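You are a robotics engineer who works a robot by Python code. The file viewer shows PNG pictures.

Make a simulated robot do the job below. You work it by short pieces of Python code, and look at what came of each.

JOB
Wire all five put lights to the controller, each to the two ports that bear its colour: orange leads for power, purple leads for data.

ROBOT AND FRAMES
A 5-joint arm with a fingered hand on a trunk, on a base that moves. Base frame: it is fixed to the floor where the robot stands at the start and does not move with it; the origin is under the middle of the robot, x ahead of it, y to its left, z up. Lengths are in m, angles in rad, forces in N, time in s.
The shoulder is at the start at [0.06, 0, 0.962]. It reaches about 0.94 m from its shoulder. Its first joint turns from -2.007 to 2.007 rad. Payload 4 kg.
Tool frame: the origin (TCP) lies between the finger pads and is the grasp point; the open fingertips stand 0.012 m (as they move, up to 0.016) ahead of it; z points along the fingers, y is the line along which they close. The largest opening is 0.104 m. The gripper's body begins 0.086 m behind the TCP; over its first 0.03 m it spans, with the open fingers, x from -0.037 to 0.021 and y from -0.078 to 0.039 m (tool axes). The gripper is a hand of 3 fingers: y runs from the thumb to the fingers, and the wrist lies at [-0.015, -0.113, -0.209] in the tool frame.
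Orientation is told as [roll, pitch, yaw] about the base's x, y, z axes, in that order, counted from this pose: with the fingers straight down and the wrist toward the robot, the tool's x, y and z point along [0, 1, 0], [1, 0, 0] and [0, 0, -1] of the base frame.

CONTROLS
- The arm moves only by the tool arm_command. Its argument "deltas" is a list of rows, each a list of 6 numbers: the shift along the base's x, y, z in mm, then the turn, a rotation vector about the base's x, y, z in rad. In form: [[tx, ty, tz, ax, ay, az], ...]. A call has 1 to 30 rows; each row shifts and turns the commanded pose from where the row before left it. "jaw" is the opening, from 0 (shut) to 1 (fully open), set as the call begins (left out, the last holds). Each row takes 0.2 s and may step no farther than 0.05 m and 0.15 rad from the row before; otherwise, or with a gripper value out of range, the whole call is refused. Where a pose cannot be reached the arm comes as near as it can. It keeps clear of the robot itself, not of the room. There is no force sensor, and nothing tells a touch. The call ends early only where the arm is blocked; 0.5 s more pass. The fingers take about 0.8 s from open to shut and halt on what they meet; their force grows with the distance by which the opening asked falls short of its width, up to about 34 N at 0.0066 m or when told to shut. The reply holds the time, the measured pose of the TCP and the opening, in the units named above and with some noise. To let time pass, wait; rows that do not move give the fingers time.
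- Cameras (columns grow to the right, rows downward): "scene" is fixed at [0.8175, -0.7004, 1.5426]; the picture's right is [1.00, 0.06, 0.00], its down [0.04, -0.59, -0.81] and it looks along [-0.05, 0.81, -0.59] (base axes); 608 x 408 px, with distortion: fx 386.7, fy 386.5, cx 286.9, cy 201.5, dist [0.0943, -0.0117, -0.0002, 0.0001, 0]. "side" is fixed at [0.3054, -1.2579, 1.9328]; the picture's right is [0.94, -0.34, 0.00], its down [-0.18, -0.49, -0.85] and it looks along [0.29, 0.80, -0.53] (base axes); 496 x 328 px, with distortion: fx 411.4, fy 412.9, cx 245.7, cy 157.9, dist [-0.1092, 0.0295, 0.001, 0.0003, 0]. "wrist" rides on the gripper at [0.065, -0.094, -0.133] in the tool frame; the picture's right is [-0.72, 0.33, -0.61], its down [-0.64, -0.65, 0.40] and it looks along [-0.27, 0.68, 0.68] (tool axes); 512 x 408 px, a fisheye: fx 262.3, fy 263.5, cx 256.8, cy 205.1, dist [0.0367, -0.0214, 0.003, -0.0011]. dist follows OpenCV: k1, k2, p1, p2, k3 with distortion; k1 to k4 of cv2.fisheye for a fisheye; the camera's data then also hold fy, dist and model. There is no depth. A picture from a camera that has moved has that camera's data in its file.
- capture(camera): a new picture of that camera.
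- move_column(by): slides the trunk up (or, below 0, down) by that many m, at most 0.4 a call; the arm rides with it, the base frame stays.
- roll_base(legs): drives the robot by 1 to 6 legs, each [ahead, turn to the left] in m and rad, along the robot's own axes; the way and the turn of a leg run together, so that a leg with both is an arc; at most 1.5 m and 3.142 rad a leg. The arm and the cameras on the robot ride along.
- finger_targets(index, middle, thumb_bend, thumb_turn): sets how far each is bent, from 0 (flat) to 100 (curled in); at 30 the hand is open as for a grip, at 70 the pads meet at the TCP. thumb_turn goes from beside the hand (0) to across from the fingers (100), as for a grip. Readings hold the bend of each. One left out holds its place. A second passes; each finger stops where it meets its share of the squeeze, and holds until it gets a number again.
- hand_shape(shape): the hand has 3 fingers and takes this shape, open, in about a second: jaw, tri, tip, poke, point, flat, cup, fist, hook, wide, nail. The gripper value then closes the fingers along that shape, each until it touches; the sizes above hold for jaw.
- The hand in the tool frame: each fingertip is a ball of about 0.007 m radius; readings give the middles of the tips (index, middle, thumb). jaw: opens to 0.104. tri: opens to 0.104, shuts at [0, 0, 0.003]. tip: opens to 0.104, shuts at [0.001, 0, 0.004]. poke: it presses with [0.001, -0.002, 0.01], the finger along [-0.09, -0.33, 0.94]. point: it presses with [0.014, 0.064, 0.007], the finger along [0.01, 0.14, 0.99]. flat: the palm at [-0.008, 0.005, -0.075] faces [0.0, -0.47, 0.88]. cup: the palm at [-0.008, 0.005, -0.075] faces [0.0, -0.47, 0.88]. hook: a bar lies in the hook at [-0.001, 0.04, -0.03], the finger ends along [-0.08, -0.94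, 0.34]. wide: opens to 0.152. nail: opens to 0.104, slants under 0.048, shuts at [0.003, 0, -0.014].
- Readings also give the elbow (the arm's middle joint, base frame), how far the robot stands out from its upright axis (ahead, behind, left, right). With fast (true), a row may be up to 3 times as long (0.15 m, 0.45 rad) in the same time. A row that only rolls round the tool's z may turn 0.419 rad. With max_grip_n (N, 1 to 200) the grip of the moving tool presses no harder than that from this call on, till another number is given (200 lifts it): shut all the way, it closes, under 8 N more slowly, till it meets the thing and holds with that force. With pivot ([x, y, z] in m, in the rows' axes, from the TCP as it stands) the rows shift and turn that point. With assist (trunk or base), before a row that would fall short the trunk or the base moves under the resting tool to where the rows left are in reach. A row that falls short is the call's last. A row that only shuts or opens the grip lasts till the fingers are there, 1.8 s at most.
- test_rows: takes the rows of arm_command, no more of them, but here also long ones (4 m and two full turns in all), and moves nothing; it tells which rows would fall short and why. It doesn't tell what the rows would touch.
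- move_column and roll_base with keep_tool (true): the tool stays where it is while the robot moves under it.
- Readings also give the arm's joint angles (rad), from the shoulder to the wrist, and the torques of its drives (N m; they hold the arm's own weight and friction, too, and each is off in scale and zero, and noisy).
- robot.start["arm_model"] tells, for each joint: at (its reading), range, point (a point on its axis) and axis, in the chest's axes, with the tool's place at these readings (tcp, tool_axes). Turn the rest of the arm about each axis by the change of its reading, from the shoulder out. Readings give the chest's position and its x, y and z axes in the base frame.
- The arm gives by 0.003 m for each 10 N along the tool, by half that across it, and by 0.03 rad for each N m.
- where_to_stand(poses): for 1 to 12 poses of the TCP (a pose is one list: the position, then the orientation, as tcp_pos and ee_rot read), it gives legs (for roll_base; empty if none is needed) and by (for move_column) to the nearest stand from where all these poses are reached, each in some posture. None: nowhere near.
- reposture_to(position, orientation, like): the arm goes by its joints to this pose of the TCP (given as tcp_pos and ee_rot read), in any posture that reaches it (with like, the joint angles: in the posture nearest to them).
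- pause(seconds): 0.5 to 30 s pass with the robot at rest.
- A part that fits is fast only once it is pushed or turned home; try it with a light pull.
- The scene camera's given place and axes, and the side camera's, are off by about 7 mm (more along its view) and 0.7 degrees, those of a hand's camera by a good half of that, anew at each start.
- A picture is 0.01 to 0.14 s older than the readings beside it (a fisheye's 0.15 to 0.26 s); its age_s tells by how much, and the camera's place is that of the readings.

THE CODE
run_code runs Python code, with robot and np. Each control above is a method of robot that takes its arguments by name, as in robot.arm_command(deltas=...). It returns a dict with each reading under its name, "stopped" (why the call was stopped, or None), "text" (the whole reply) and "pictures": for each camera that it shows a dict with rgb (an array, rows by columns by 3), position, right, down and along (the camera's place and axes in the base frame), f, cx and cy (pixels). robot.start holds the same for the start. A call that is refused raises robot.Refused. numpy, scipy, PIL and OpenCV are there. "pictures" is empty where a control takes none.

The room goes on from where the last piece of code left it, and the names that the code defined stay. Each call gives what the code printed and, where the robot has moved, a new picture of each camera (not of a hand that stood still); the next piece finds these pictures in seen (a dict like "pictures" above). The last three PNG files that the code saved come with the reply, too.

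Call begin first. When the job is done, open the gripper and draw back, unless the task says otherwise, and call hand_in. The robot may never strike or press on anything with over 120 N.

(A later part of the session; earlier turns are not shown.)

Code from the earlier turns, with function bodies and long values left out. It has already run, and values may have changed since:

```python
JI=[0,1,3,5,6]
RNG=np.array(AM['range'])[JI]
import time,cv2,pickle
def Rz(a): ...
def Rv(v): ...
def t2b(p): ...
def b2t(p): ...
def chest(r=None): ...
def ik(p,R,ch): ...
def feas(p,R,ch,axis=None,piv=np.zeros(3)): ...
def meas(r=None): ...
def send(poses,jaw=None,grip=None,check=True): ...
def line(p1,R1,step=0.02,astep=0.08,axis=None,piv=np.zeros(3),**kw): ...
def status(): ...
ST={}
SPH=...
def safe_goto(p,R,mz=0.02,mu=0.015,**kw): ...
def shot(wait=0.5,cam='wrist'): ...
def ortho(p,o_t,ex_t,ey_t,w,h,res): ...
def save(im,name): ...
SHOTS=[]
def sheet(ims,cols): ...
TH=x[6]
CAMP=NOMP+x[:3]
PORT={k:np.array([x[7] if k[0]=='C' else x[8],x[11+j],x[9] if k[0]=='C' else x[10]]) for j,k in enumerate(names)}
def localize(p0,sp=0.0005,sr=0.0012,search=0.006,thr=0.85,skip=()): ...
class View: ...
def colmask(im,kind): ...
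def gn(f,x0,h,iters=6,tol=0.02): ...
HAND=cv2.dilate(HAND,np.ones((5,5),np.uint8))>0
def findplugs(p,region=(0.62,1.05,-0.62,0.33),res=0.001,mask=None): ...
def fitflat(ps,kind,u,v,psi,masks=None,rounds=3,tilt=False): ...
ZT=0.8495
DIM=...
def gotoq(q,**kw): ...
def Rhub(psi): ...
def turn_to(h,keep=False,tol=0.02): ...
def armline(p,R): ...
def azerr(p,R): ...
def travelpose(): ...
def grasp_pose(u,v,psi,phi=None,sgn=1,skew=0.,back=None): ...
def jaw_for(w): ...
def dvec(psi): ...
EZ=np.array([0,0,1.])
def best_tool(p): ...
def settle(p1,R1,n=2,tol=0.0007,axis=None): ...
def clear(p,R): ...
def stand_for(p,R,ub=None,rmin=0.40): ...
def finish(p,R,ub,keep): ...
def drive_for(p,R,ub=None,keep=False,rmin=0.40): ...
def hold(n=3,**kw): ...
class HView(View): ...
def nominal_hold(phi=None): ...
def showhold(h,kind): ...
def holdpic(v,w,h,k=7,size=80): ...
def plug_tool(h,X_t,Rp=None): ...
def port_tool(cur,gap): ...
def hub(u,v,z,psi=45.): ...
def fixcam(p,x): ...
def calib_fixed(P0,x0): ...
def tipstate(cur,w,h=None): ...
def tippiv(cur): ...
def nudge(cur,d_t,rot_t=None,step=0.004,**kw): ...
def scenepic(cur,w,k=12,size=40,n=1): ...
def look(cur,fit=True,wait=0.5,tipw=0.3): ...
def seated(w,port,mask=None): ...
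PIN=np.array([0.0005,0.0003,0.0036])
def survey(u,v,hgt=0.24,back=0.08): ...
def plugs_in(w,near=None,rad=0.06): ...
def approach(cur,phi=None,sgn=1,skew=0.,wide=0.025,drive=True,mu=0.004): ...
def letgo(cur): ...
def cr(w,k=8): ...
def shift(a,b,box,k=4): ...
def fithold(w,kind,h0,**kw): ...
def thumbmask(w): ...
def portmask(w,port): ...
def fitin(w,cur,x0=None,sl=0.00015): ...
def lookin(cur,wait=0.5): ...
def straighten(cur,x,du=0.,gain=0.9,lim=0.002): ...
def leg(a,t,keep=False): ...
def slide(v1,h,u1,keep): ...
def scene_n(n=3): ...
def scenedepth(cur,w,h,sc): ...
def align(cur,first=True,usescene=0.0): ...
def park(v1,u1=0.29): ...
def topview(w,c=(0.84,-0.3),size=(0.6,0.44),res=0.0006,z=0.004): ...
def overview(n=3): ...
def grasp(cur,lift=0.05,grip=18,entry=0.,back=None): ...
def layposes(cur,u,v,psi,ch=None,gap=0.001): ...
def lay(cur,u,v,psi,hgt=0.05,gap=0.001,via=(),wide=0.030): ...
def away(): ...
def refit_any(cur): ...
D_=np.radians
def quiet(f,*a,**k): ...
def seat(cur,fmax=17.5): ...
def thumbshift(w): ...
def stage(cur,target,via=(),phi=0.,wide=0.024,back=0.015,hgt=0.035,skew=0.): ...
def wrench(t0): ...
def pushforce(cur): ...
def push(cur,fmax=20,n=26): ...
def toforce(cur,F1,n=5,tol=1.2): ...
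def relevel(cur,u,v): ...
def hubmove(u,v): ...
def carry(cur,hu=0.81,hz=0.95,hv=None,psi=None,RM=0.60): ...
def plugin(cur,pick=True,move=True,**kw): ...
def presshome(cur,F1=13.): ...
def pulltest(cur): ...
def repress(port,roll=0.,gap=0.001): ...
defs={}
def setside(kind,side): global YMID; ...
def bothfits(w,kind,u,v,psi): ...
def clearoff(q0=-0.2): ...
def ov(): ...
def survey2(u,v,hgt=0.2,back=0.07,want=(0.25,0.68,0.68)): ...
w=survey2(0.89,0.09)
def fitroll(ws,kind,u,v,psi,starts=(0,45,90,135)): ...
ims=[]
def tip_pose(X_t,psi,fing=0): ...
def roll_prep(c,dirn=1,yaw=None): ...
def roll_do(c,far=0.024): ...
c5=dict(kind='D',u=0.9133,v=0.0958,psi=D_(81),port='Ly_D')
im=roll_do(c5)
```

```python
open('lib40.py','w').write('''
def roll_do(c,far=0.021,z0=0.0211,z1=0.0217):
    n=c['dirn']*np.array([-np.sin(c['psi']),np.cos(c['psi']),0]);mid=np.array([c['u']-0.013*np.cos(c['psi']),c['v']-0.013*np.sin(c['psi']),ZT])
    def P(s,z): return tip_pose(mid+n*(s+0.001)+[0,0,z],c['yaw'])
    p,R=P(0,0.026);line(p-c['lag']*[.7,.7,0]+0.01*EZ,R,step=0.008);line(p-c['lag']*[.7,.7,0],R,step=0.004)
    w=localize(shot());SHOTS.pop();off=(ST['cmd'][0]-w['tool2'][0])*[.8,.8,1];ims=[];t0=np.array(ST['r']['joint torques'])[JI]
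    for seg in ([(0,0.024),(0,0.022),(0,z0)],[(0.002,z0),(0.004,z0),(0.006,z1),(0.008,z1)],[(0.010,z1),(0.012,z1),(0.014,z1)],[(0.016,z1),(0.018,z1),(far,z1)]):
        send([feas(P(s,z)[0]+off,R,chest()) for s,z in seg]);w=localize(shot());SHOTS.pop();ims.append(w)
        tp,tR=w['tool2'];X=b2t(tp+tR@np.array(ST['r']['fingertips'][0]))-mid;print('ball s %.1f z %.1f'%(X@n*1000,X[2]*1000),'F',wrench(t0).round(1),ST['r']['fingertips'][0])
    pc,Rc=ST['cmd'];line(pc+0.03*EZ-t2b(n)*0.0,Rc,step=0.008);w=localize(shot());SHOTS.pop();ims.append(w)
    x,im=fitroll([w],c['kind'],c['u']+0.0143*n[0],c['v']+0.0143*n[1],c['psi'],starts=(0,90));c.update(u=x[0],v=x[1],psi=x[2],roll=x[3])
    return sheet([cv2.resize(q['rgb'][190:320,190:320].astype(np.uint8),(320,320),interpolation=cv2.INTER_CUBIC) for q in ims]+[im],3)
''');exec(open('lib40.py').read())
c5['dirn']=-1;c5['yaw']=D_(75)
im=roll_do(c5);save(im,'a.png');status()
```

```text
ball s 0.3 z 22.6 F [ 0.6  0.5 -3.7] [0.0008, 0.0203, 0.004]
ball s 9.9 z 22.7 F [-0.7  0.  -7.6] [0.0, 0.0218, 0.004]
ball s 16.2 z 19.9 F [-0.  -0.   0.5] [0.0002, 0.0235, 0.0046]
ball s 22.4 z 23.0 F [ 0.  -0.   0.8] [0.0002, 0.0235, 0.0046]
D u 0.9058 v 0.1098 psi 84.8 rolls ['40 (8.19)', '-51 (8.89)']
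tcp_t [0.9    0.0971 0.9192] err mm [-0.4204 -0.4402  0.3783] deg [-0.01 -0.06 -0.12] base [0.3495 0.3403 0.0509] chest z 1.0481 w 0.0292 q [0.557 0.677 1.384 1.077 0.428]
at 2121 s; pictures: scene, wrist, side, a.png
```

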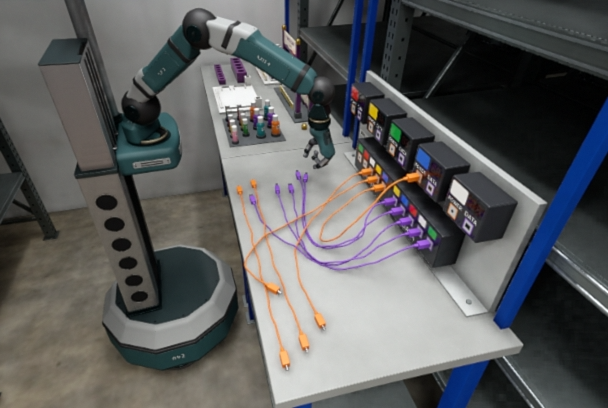

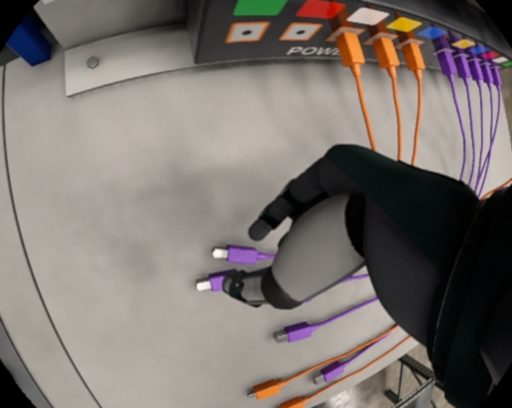

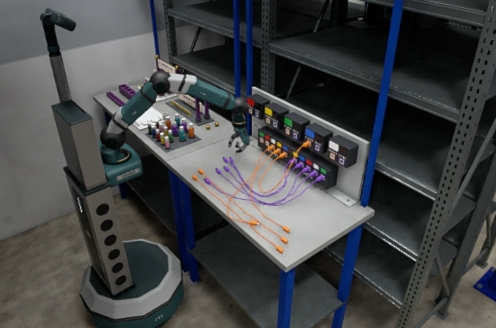

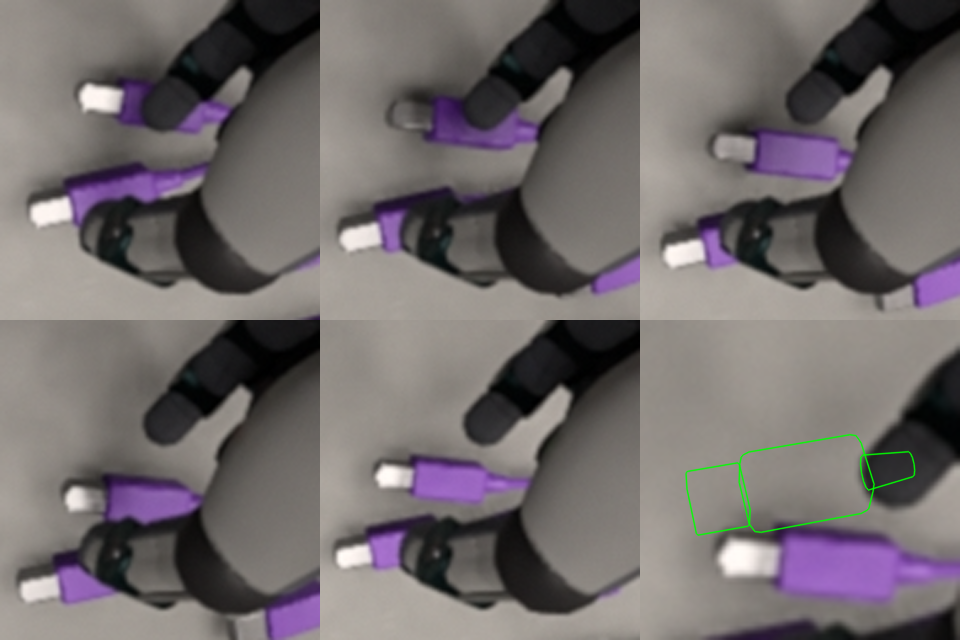

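```python
o=ortho(w,[0.85,0.08,ZT+0.014],[0,-1,0],[-1,0,0],0.15,0.17,0.00015)
for k in range(0,1000,67): cv2.line(o,(0,k),(15,k),(0,255,0),1)
save(o,'a.png')
```

```text
at 2121 s; pictures: a.png
```

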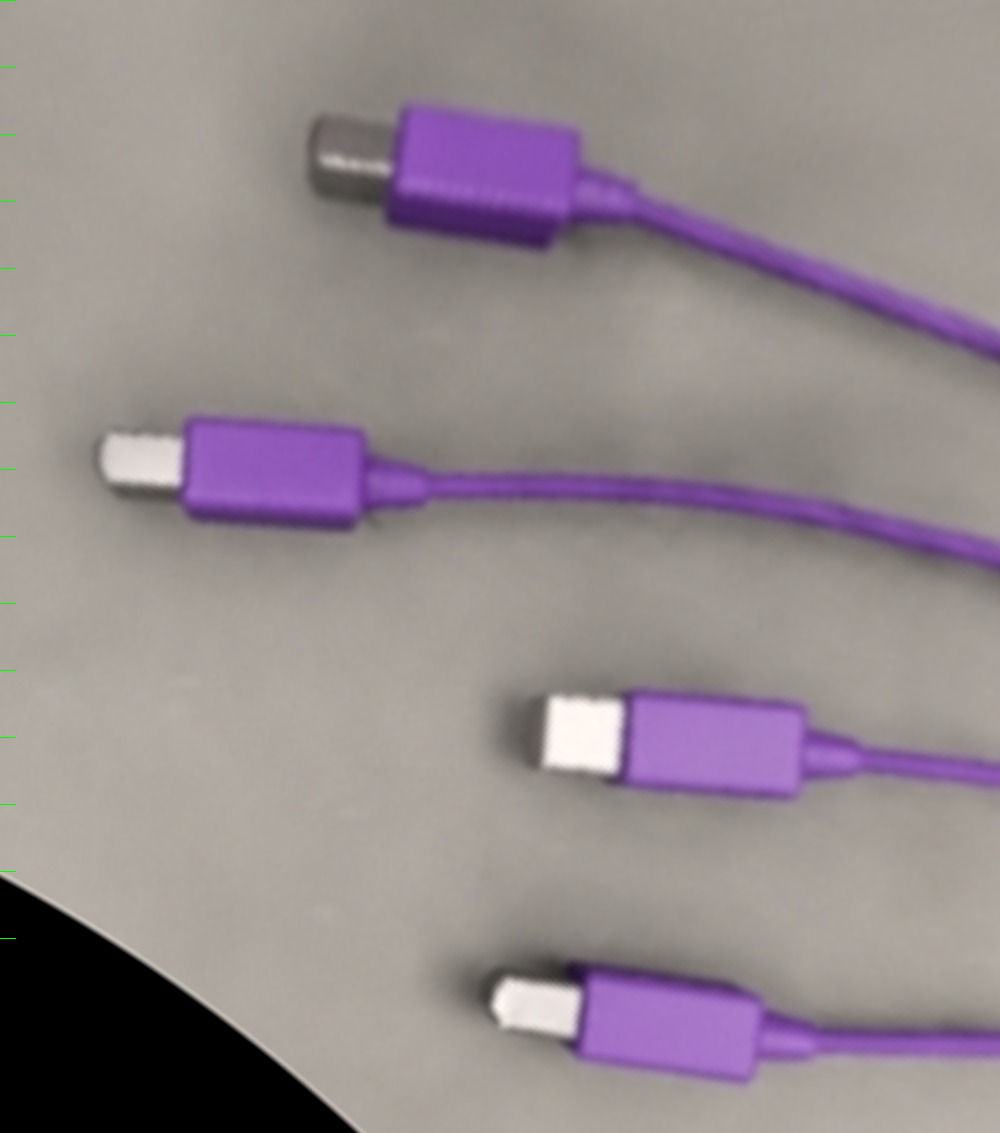

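```python
open('lib41.py','w').write('''
def refind(w,c,rad=0.03):
    out,o=findplugs(w);out=[q for q in out if q[0]==c['kind'] and np.hypot(q[1]-c['u'],q[2]-c['v'])<rad]
    if out:
        q=min(out,key=lambda q:np.hypot(q[1]-c['u'],q[2]-c['v']));u,v,psi=q[1:4]
    else: u,v,psi=c['u'],c['v'],c['psi'];print('not found, using the last place')
    o_,im=bothfits(w,c['kind'],u,v,psi);return o_,im
def roll_hover(c,dirn):
    c['dirn']=dirn;c['yaw']=c['psi']-np.pi/2;hold(2,jaw=jaw_for(0.03))
    n=np.array([np.sin(c['psi']),-np.cos(c['psi']),0]);d=np.array([np.cos(c['psi']),np.sin(c['psi']),0]);mid=np.array([c['u'],c['v'],ZT])-0.013*d
    p,R=tip_pose(mid-n*0.03-d*0.015+[0,0,0.045],c['yaw']);safe_goto(p+0.015*EZ,R,mz=0.01,mu=0.008);line(p,R,step=0.01)
    w=localize(shot());SHOTS.pop();c['lag']=w['tool2'][0]-ST['cmd'][0]
    o_,im=refind(w,c);x=o_[1][0];c.update(u=x[0],v=x[1],psi=x[2]);return im
def roll_do(c,s0=0.0035,press=0.0012):
    n=c['dirn']*np.array([-np.sin(c['psi']),np.cos(c['psi']),0]);mid=np.array([c['u']-0.013*np.cos(c['psi']),c['v']-0.013*np.sin(c['psi']),ZT])
    def P(s,z): return tip_pose(mid+n*(s+s0)+[0,0,z],c['yaw'])
    p,R=P(0,0.026);line(p-c['lag']*[.7,.7,0]+0.01*EZ,R,step=0.008);line(p-c['lag']*[.7,.7,0],R,step=0.004)
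    w=localize(shot());SHOTS.pop();off=(ST['cmd'][0]-w['tool2'][0])*[1,1,1];ims=[];t0=np.array(ST['r']['joint torques'])[JI]
    for seg in ([(0,25.5),(0,23.6),(0,22.6)],[(2,22.8),(4,23),(6,23.1),(8,23)],[(10,22.7),(12,22.3),(14,21.7)],[(15.5,21.2),(17,20.6),(18.5,20.6),(20,22),(21,25)]):
        send([feas(P(s/1000,z/1000-press)[0]+off,R,chest()) for s,z in seg]);w=localize(shot());SHOTS.pop();ims.append(w)
        tp,tR=w['tool2'];X=b2t(tp+tR@np.array(ST['r']['fingertips'][0]))-mid;print('ball s %.1f z %.1f'%(X@n*1000,X[2]*1000),'F',wrench(t0).round(1),ST['r']['fingertips'][0])
    pc,Rc=ST['cmd'];line(pc+0.022*EZ,Rc,step=0.008);n2=np.array([np.sin(c['psi']),-np.cos(c['psi']),0])
    line(*tip_pose(mid-n2*0.022-0.015*np.array([np.cos(c['psi']),np.sin(c['psi']),0])+[0,0,0.05],c['yaw']),step=0.012);w=localize(shot());SHOTS.pop()
    c['u']+=0.008*n[0];c['v']+=0.008*n[1];o_,im=refind(w,c);k=int(o_[1][1]<o_[0][1]);x=o_[k][0];c.update(u=x[0],v=x[1],psi=x[2],side=k)
    return sheet([cv2.resize(q['rgb'][190:320,190:320].astype(np.uint8),(320,320),interpolation=cv2.INTER_CUBIC) for q in ims]+[im[:320],im[320:]],3)
''');exec(open('lib41.py').read())
c5.update(u=0.897,v=0.105,psi=D_(70))
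im=roll_hover(c5,-1);save(im,'a.png');print(c5);status()
```

```text
D flat [0.8882 0.1072 1.2085] 4.35 | side [0.8892 0.106  1.1745] 3.51 psi 69
{'kind': 'D', 'u': np.float64(0.8891929643389705), 'v': np.float64(0.10603754205062013), 'psi': np.float64(1.1745041412420238), 'port': 'Ly_D', 'yaw': np.float64(-0.34906585039886595), 'dirn': -1, 'lag': array([ 0.0015, -0.0004,  0.0003]), 'roll': np.float64(0.6970854385797773)}
tcp_t [0.8739 0.0973 0.9125] err mm [ 1.0987 -0.1104  0.1835] deg [-0.05  0.09 -0.14] base [0.3495 0.3403 0.0509] chest z 1.0481 w 0.0292 q [0.574 0.475 1.747 0.92  2.07 ]
at 2127 s; pictures: scene, wrist, side, a.png
```

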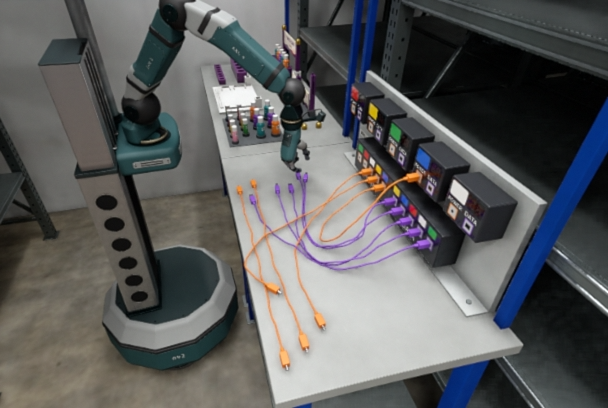

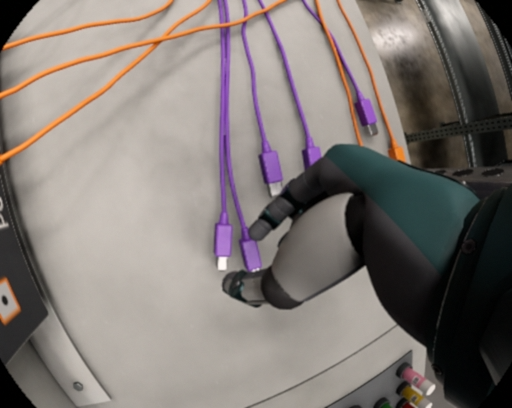

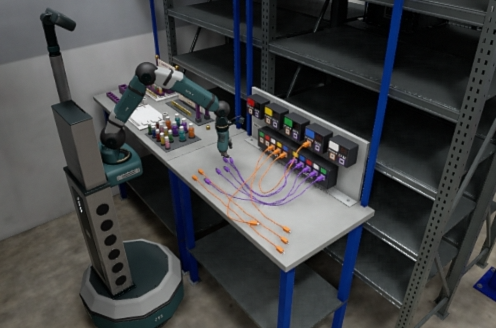

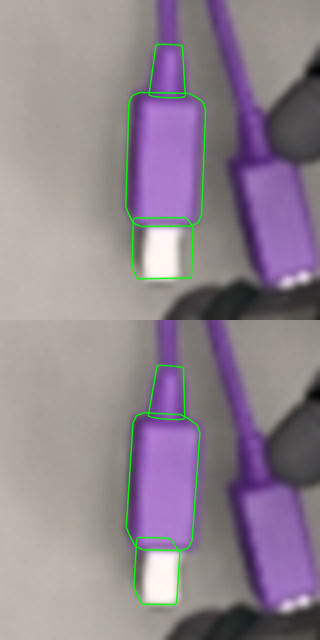

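```python
c5.update(u=0.8888,v=0.1065,psi=D_(68.5))
im=roll_do(c5);save(im,'a.png');print(c5)
```

```text
ball s 5.7 z 22.5 F [-0.3  0.4 -1.1] [0.0, 0.0218, 0.0047]
ball s 12.1 z 22.7 F [-0.1 -0.  -0. ] [0.0, 0.0218, 0.0047]
ball s 19.6 z 20.3 F [-0.1  0.   0.2] [0.0, 0.0218, 0.0047]
ball s 26.4 z 24.3 F [-0.1  0.   0.4] [0.0, 0.0218, 0.0047]
D flat [0.8881 0.1087 1.2073] 4.38 | side [0.8889 0.1076 1.1808] 3.58 psi 69
{'kind': 'D', 'u': np.float64(0.8888593856245084), 'v': np.float64(0.10761897955976184), 'psi': np.float64(1.1808118391655722), 'port': 'Ly_D', 'yaw': np.float64(-0.34906585039886595), 'dirn': -1, 'lag': array([ 0.0015, -0.0004,  0.0003]), 'roll': np.float64(0.6970854385797773), 'side': 1}
at 2139 s; pictures: scene, wrist, side, a.png
```

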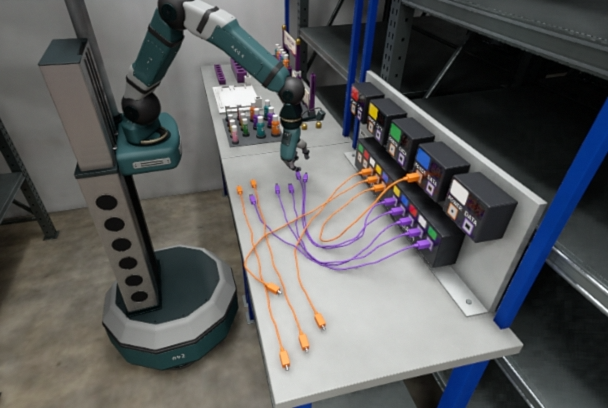

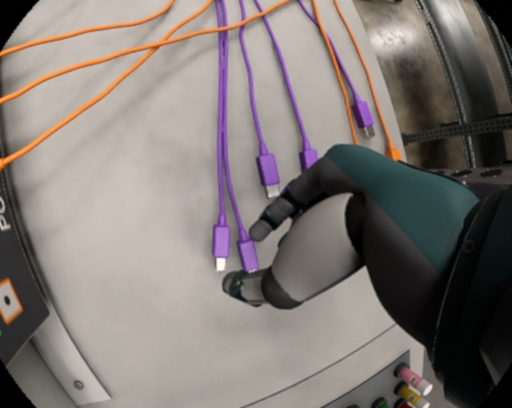

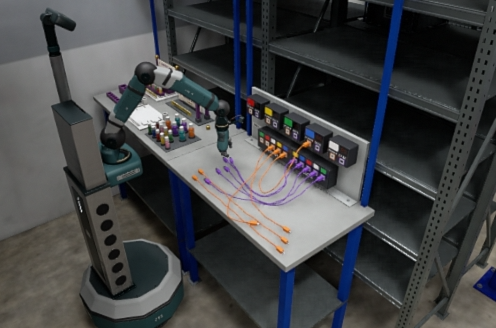

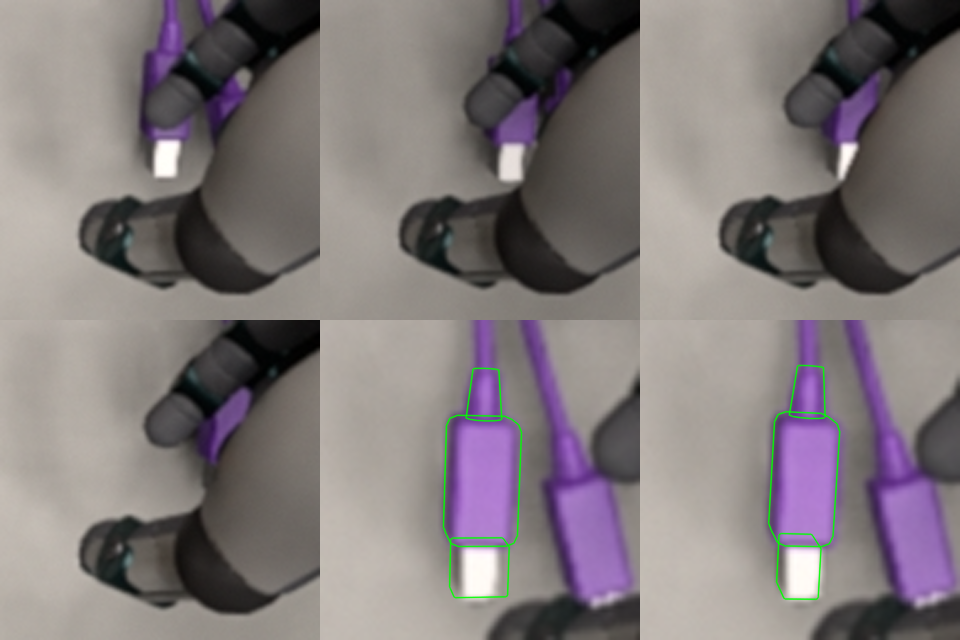

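```python
open('lib42.py','w').write('''
def roll_do(c,s0=0.0025,F0=2.5,far=0.018):
    n=c['dirn']*np.array([-np.sin(c['psi']),np.cos(c['psi']),0]);d=np.array([np.cos(c['psi']),np.sin(c['psi']),0]);mid=np.array([c['u'],c['v'],ZT])-0.014*d
    def P(s,z): return tip_pose(mid+n*s+[0,0,z],c['yaw'])
    def ball():
        w=localize(shot(0.5));SHOTS.pop();tp,tR=w['tool2'];X=b2t(tp+tR@np.array(ST['r']['fingertips'][0]))-mid;return w,X@n,X@d,X[2]
    def mv(x): pc,Rc=ST['cmd'];line(pc+t2b(x),Rc,step=0.003)
    p,R=P(s0-0.004,0.026);line(p+0.012*EZ,R,step=0.01);line(p,R,step=0.004)
    for i in range(4):
        w,s,a,z=ball()
        if abs(s-s0)<0.0005 and abs(a)<0.0015: break
        mv(n*(s0-s)*0.75-d*a*0.7+[0,0,(0.025-z)*0.7])
    t0=np.array(ST['r']['joint torques'])[JI];ims=[];log=[]
    for i in range(7):
        mv([0,0,-0.0009]);w,s,a,z=ball();F=-wrench(t0)[2]
        if F>F0-0.7: break
    log.append((s,z,F));ims.append(w);s1=s;zs=z
    for i in range(12):
        dz=np.clip((F-F0)*0.0004,-0.0008,0.001)-(0.0005 if s-s1>0.009 else 0)
        mv(n*0.002+[0,0,dz]);w,s,a,z=ball();F=-wrench(t0)[2];log.append((s,z,F));ims.append(w)
        if s-s1>far or z<zs-0.005: break
    print(' | '.join('s %.1f z %.1f F %.1f'%(a*1000,b*1000,f) for a,b,f in log))
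    pc,Rc=ST['cmd'];line(pc+0.024*EZ+t2b(n)*0.004,Rc,step=0.008);n2=np.array([np.sin(c['psi']),-np.cos(c['psi']),0])
    line(*tip_pose(mid-n2*0.022-0.015*d+[0,0,0.05],c['yaw']),step=0.012);w=localize(shot());SHOTS.pop()
    c['u']+=0.008*n[0];c['v']+=0.008*n[1];o_,im=refind(w,c);k=int(o_[1][1]<o_[0][1]);x=o_[k][0];c.update(u=x[0],v=x[1],psi=x[2],side=k)
    return sheet([cv2.resize(q['rgb'][205:285,220:300].astype(np.uint8),(240,240),interpolation=cv2.INTER_CUBIC) for q in ims]+[cv2.resize(im[:320],(240,240)),cv2.resize(im[320:],(240,240))],5)
''');exec(open('lib42.py').read())
c5.update(u=0.8887,v=0.1075,psi=D_(68.5))
im=roll_do(c5);save(im,'a.png');print(c5)
```

```text
s 3.2 z 23.0 F 3.7 | s 4.3 z 24.3 F 3.4 | s 4.9 z 22.8 F 3.6 | s 7.5 z 22.6 F 3.2 | s 8.9 z 21.6 F 1.2 | s 13.4 z 22.8 F -0.1 | s 13.3 z 21.8 F -0.5 | s 16.0 z 20.7 F -0.5 | s 17.8 z 18.7 F -0.5 | s 20.5 z 17.5 F -0.5
D flat [0.8884 0.1084 1.2291] 4.45 | side [0.8891 0.1075 1.2046] 3.61 psi 70
{'kind': 'D', 'u': np.float64(0.8891265691411405), 'v': np.float64(0.10748267162799174), 'psi': np.float64(1.204630627524497), 'port': 'Ly_D', 'yaw': np.float64(-0.34906585039886595), 'dirn': -1, 'lag': array([ 0.0015, -0.0004,  0.0003]), 'roll': np.float64(0.6970854385797773), 'side': 1}
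at 2160 s; pictures: scene, wrist, side, a.png
```

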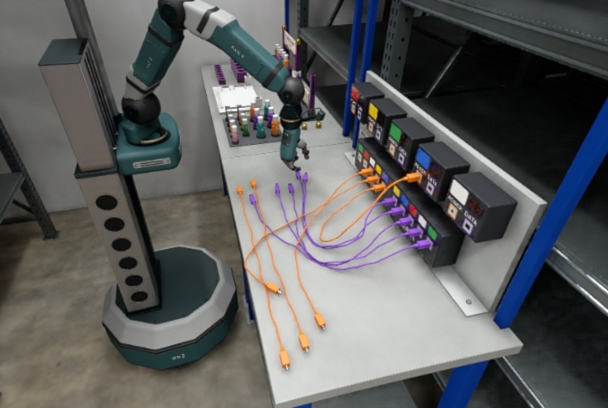

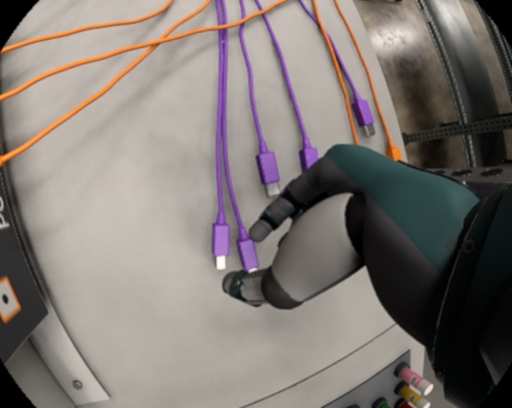

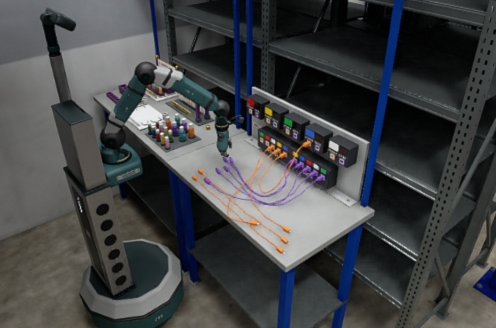

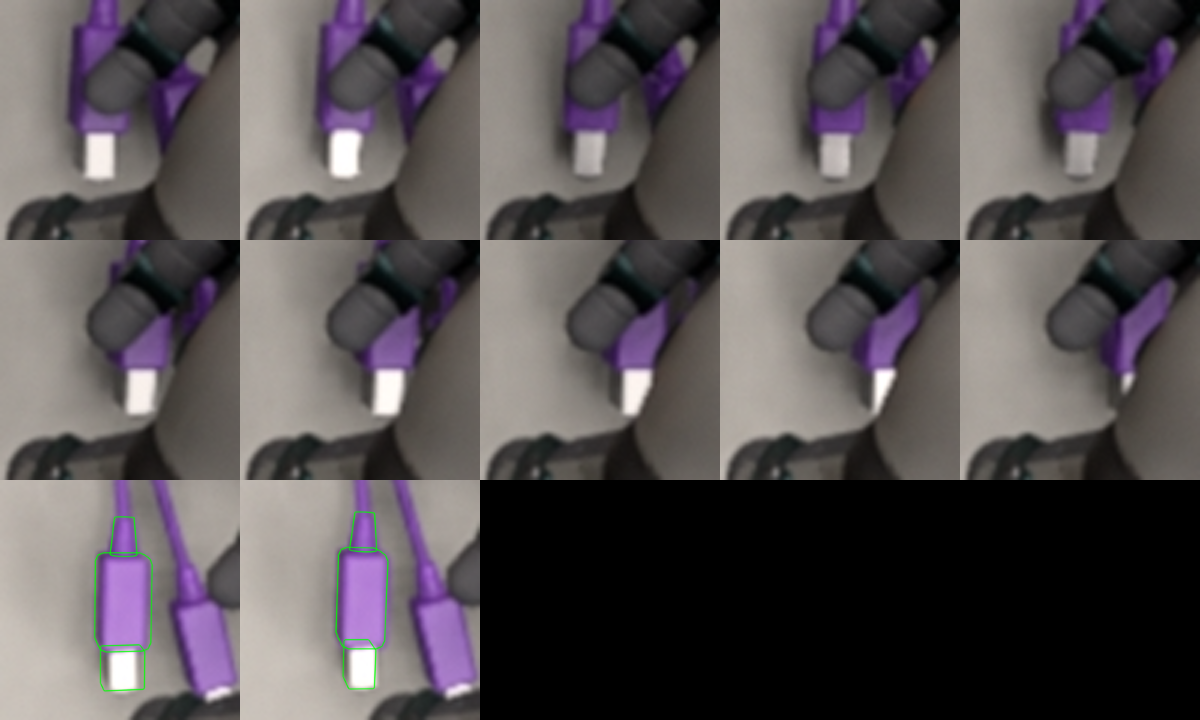

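```python
s=open('lib42.py').read()
a=s.index("    for i in range(12):");b=s.index("    print(' | '")
s=s[:a]+'''    x0=s1-0.0068;r0=np.hypot(x0,0.0226);b0=np.arctan2(x0,0.0226);pc,Rc=ST['cmd'];pts=[]
    for bb in np.linspace(b0,np.radians(bend),9)[1:]:
        r=r0+0.0008*max(bb,0);pts.append(n*(r*np.sin(bb)-x0)+[0,0,r*np.cos(bb)-0.0226])
    send([feas(pc+t2b(x),Rc,chest()) for x in pts]);w,s,a,z=ball();log.append((s,z,-wrench(t0)[2]));ims.append(w)
    for i in range(2): mv(n*0.006);w,s,a,z=ball();log.append((s,z,-wrench(t0)[2]));ims.append(w)
'''+s[b:]
s=s.replace('s0=0.0025,F0=2.5,far=0.018','s0=0.002,F0=3.5,bend=45')
open('lib43.py','w').write(s);exec(s)
im=roll_do(c5);save(im,'a.png');print(c5)
```

```text
s 2.0 z 23.9 F 4.1 | s 22.5 z 19.0 F 3.4 | s 28.8 z 14.7 F -1.1 | s 34.9 z 13.9 F -1.5
D flat [0.8848 0.109  1.2378] 4.51 | side [0.8856 0.1082 1.2106] 3.53 psi 71
{'kind': 'D', 'u': np.float64(0.8856097923104013), 'v': np.float64(0.10823529547443393), 'psi': np.float64(1.2106347658633223), 'port': 'Ly_D', 'yaw': np.float64(-0.34906585039886595), 'dirn': -1, 'lag': array([ 0.0015, -0.0004,  0.0003]), 'roll': np.float64(0.6970854385797773), 'side': 1}
at 2177 s; pictures: scene, wrist, side, a.png
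```

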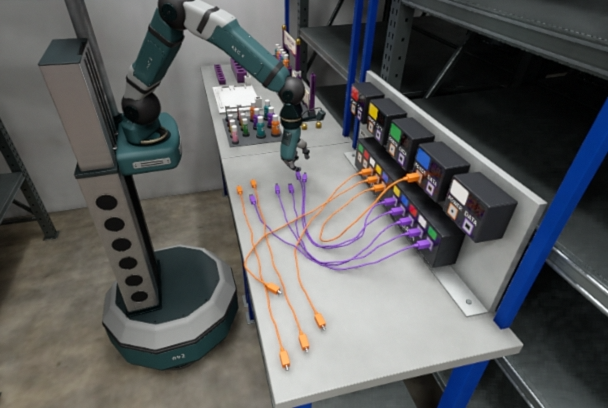

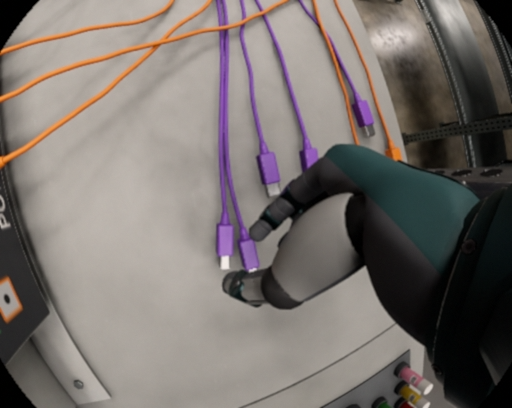

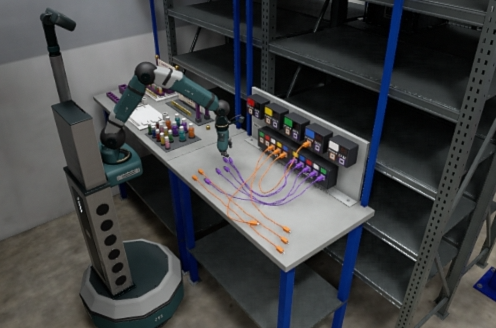

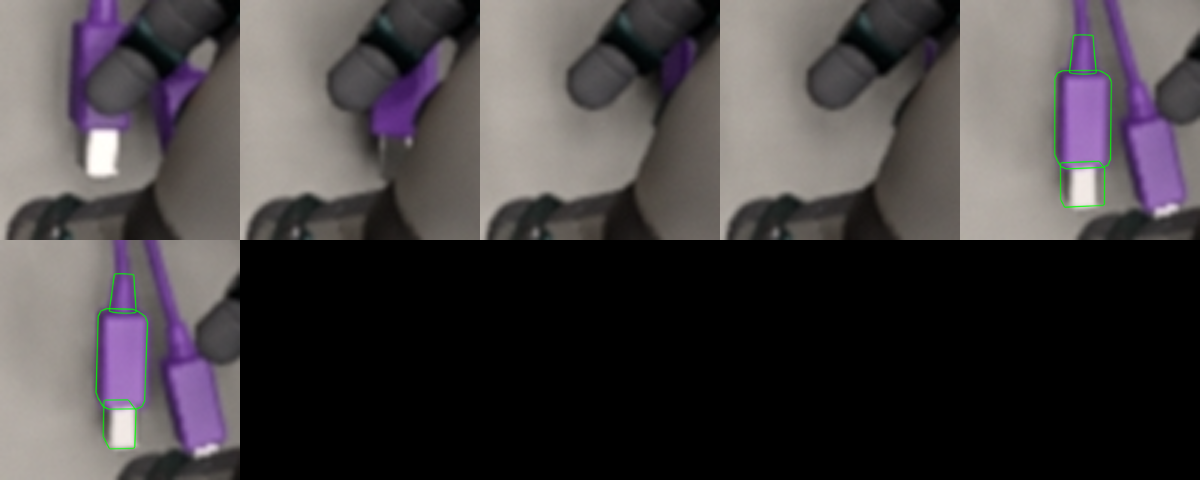

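```python
c4=dict(kind='D',u=0.8656,v=0.1275,psi=D_(86),port='Lb_D')
c4['dirn']=1;c4['yaw']=c4['psi']-np.pi/2
p,R=tip_pose([0.835,0.10,ZT+0.05],c4['yaw']);safe_goto(p,R,mz=0.01,step=0.012)
w_=localize(shot());SHOTS.pop();o_,im0=bothfits(w_,'D',c4['u'],c4['v'],c4['psi']);x=o_[1][0]
if np.hypot(x[0]-c4['u'],x[1]-c4['v'])<0.004:
    c4.update(u=x[0],v=x[1],psi=x[2]);im=roll_do(c4);save(im,'a.png')
else: save(im0,'a.png')
print(c4)
```

```text
D flat [0.8651 0.129  1.4885] 4.77 | side [0.8661 0.1283 1.46  ] 3.82 psi 85
s 0.8 z 23.0 F 4.9 | s 25.0 z 15.0 F 1.2 | s 30.6 z 14.4 F 1.1 | s 37.4 z 14.8 F 2.1
D flat [0.8562 0.127  2.3955] 6.48 | side [0.8569 0.1273 2.3695] 6.60 psi 137
{'kind': 'D', 'u': np.float64(0.85623616981217), 'v': np.float64(0.1270309820533204), 'psi': np.float64(2.395522603902261), 'port': 'Lb_D', 'dirn': 1, 'yaw': np.float64(-0.06981317007977306), 'side': 0}
at 2197 s; pictures: scene, wrist, side, a.png
```

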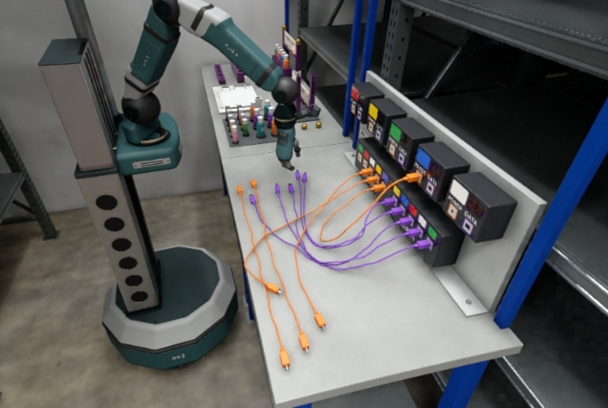

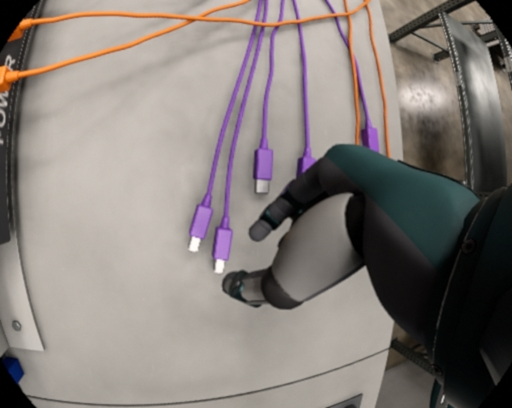

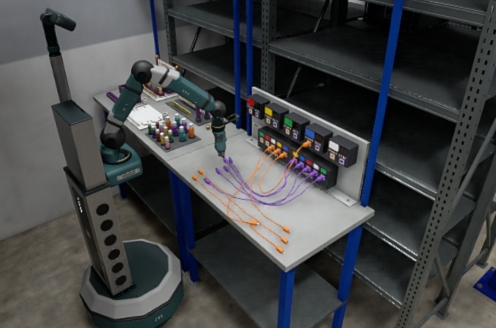

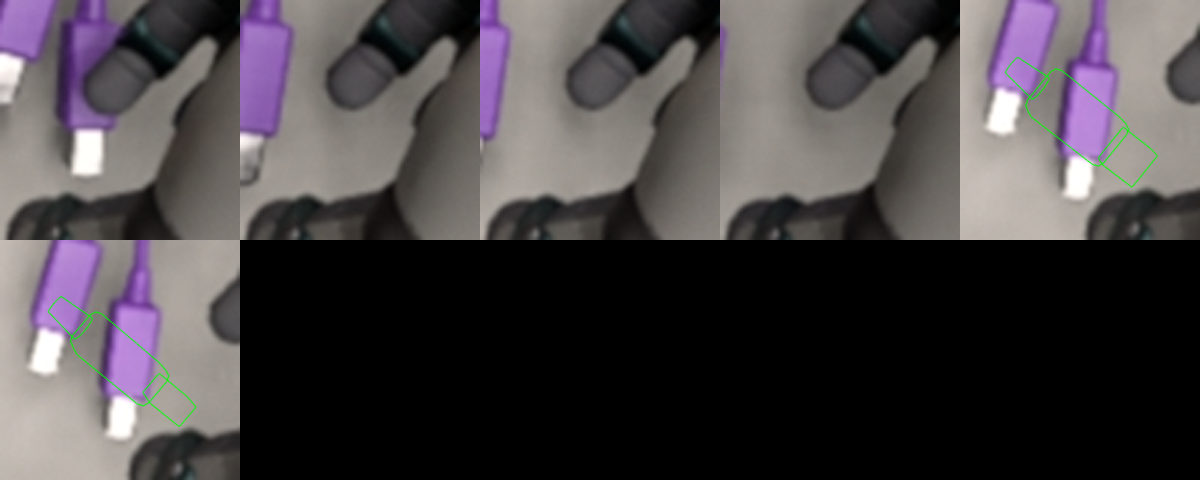

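```python
def bestphi(u,v,psi,sgn=1,back=None):
    ph=np.radians(np.arange(-35,60,0.5));e=[abs(azerr(*grasp_pose(u,v,psi,a,sgn,0.,back))) for a in ph];i=int(np.argmin(e));return ph[i],np.degrees(e[i])
print(np.degrees(bestphi(0.866,0.128,D_(85))[0]),bestphi(0.866,0.128,D_(85)))
for n in ('Ly_D','Lb_D','Lw_D'):
  for ph in (53,60):
    p,R=plug_tool(nominal_hold(D_(ph)),PORT[n],Rz(TH)@Rv([np.pi/2,0,0]));W,az=armline(p,R);s_=stand_for(p,R)
    ch=(t2b([s_[0],s_[1],1.0486]),Rz(TH));q,Dd=ik(p,R,ch)
    print(n,ph,np.round(s_,3),W.round(3),'az %.1f'%np.degrees(az),q.round(2),round(Dd,3),np.round(clear(p,R),3))
for ph in (53,57,60,63):
    p,R=grasp_pose(0.885,0.108,D_(70),D_(ph));print(ph,np.round(clear(p,R),4),np.round(stand_for(p,R),3),(((p+SPH[:,:3]@R.T)[:,2]-SPH[:,3]-ZT)*1000).round(0))
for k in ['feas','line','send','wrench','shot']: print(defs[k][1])
```

```text
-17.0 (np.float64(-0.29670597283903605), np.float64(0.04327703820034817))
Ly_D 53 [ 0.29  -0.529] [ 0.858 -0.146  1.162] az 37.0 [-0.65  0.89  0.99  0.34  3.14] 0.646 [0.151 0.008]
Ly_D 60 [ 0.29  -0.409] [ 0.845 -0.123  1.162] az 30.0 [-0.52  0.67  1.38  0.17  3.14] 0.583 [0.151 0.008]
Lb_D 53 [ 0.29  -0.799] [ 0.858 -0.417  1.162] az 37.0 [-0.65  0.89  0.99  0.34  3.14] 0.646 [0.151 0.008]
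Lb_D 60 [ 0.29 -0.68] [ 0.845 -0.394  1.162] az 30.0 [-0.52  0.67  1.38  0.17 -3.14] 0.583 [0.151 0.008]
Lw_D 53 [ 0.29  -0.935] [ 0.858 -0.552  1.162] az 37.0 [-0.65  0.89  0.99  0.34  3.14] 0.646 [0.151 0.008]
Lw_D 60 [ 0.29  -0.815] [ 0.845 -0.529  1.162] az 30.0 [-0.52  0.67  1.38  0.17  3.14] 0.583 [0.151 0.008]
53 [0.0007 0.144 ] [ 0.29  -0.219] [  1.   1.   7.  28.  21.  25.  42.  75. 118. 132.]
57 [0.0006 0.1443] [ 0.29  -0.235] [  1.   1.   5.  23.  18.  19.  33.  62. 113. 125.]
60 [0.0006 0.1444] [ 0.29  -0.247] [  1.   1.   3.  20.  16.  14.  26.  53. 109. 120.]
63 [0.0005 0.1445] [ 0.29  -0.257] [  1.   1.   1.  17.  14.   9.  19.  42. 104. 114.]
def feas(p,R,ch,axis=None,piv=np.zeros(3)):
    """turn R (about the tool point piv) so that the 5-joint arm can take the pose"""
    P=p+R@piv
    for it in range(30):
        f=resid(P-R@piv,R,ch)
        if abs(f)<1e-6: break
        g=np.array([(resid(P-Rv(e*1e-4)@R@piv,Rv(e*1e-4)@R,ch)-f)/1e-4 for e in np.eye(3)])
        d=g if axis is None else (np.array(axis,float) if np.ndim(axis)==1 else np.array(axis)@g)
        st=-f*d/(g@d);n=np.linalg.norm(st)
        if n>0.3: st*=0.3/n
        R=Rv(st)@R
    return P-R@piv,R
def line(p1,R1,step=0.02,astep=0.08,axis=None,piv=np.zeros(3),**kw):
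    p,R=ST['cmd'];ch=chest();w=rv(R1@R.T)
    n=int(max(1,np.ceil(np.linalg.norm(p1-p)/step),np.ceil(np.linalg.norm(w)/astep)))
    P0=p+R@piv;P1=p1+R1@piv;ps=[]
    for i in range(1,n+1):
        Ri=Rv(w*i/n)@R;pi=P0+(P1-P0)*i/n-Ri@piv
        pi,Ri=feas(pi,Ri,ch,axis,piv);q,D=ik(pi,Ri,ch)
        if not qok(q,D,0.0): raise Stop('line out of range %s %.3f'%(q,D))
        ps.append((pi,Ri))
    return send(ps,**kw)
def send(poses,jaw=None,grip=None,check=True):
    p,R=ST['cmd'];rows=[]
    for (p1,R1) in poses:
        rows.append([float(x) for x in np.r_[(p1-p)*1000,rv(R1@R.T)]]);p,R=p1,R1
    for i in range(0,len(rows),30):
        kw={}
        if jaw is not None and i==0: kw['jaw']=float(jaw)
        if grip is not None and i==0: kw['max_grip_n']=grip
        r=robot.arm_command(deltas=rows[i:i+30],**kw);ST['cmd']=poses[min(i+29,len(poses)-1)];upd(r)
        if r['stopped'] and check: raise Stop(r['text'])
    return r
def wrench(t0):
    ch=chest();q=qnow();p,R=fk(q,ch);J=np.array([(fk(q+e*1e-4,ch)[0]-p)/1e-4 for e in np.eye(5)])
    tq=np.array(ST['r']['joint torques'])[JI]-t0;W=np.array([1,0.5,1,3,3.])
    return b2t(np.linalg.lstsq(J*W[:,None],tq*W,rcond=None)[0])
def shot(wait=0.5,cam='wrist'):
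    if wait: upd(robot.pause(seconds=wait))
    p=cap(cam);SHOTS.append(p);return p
at 2197 s; pictures: none, as the robot has not moved
```

```python
for n in ('Ly_D','Lb_D','Lw_D'):
    p,R=plug_tool(nominal_hold(),PORT[n],Rz(TH)@Rv([-np.pi/2,0,0]));W,az=armline(p,R);s_=stand_for(p,R)
    ch=(t2b([s_[0],s_[1],1.0486]),Rz(TH));q,Dd=ik(p,R,ch)
    print(n,np.round(s_,3),W.round(3),'az %.1f'%np.degrees(az),q.round(2),round(Dd,3),np.round(clear(p,R),3),'cam',b2t(p+R@CAMP).round(3))
s=defs['grasp'][1].replace("<0.0195","<(0.0195 if (back or BACK)>0 else 0.0150)")
open('lib44.py','w').write(s+'''
def bestphi(u,v,psi,sgn=1,back=None):
    ph=np.radians(np.arange(-35,60,0.5));e=[abs(azerr(*grasp_pose(u,v,psi,a,sgn,0.,back))) for a in ph];i=int(np.argmin(e));return ph[i],np.degrees(e[i])
''');exec(open('lib44.py').read())
setside('D',1)
c4=dict(kind='D',u=0.866,v=0.128,psi=D_(85),port='Lb_D')
ph=bestphi(c4['u'],c4['v'],c4['psi'],1,-0.0075)[0]
a=approach(c4,phi=ph,sgn=1,wide=0.018,drive=False);save(a,'a.png')
```

```text
Ly_D [0.29  0.473] [0.858 0.09  0.936] az -37.0 [ 0.65  1.24  0.99 -1.31  0.  ] 0.646 [0.037 0.008] cam [0.964 0.108 0.952]
Lb_D [0.29  0.202] [ 0.858 -0.181  0.936] az -37.0 [ 0.65  1.24  0.99 -1.31  0.  ] 0.646 [0.037 0.008] cam [ 0.964 -0.162  0.952]
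Lw_D [0.29  0.067] [ 0.858 -0.316  0.936] az -37.0 [ 0.65  1.24  0.99 -1.31  0.  ] 0.646 [0.037 0.008] cam [ 0.964 -0.298  0.952]
hover fit [0.865  0.1301 1.4215] psi 81.4 e 4.6 moved mm [-1.   2.1]
at 2204 s; pictures: scene, wrist, side, a.png
```

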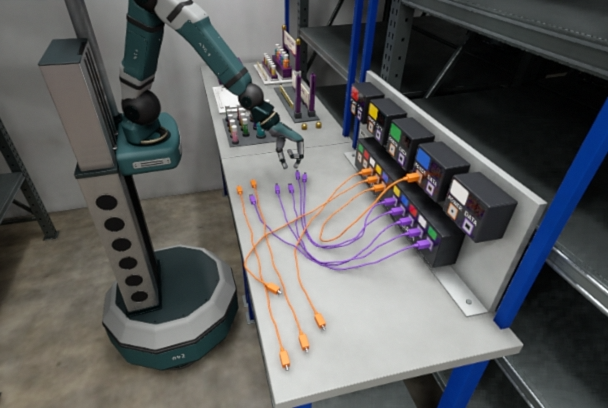

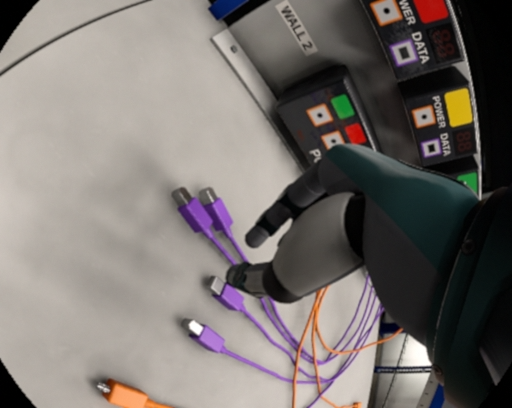

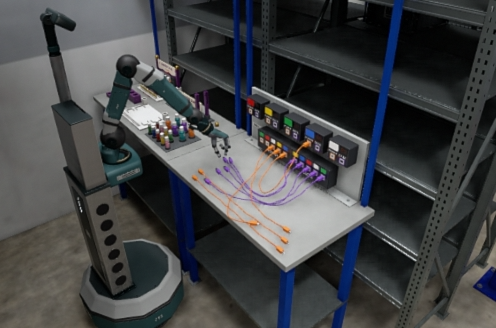

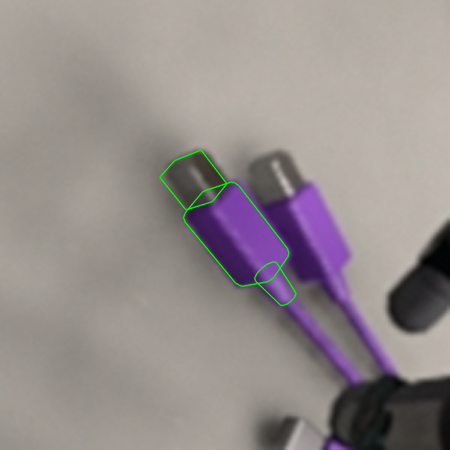

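```python
WS=[w]  # keep the survey picture for a model check
c4['phi']=bestphi(c4['u'],c4['v'],c4['psi'],1,-0.007)[0]
b=grasp(c4,lift=0.03,grip=12,back=-0.007)
save(b,'a.png');status()
```

```text
before closing: off mm [0.2 0.5 3.8] [-0.7 -1.7 -0.7] w 0.0157 tq [-0.32, -14.09, -6.27, -0.72, 0.05]
held width 0.0001 [[0.0048, 0.0077, 0.0052], [-0.0094, -0.0039, -0.0595], [0.0029, -0.0091, 0.0031]]
tcp_t [0.8652 0.1357 0.8931] err mm [ 0.3586 -1.24   -0.1276] deg [-0.25 -0.21 -0.02] base [0.3495 0.3403 0.0509] chest z 1.0481 w 0.0001 q [ 0.471  0.302  2.187 -0.028 -0.346]
at 2212 s; pictures: scene, wrist, side, a.png
```

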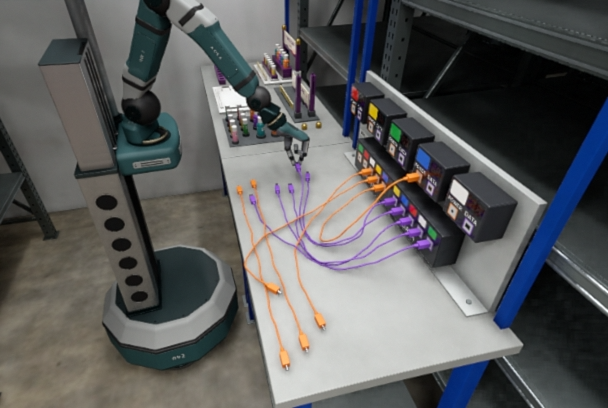

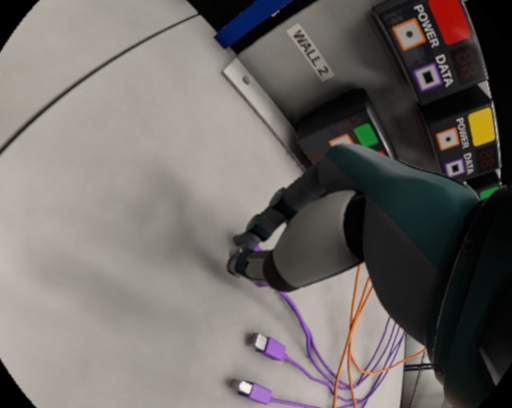

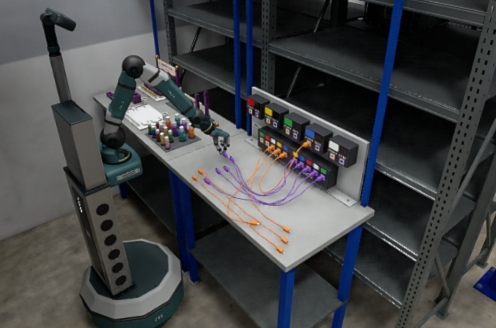

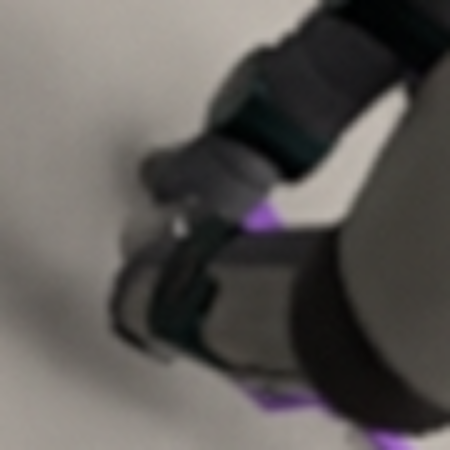

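```python
pc,Rc=ST['cmd']
d=t2b([0.775-c4['u'],0.152-c4['v'],0])
line(pc+0.012*EZ,Rc,step=0.008)
line(pc+0.012*EZ+d*[1,1,0]*0.5+t2b([0,0.008,0]),Rc,step=0.01,axis=EZ,piv=PIN)
line(pc+0.012*EZ+d,ST['cmd'][1],step=0.01,axis=EZ,piv=PIN)
p1,R1=ST['cmd'];line(p1-0.038*EZ,R1,step=0.008);print(b2t(meas()[0]))
hold(3,jaw=jaw_for(0.022));p1,R1=ST['cmd'];line(p1+0.06*EZ,R1,step=0.012)
setside('D',0)
w=survey2(0.82,0.11);WS.append(w)
save(topview(w,(0.81,0.09),(0.3,0.26),0.0003,z=0.01),'a.png')
P=plugs_in(w)
```

```text
[0.7752 0.1595 0.8696]
look q [ 0.393   0.2556  2.1383  0.1252 -2.1852] cam [0.7569 0.1403 1.0495] dist 0.212 dir [0.2516 0.6844 0.6844] clear [0.071 0.14 ]
P u 0.7149 v 0.1186 psi 90.6 fit 3.5
D u 0.9027 v 0.1196 psi 60.5 fit 4.1
D u 0.8258 v 0.0605 psi 79.8 fit 3.4
D u 0.7845 v 0.0671 psi 78.9 fit 5.4
D u 0.7740 v 0.1552 psi 81.6 fit 5.0
at 2225 s; pictures: scene, wrist, side, a.png
```

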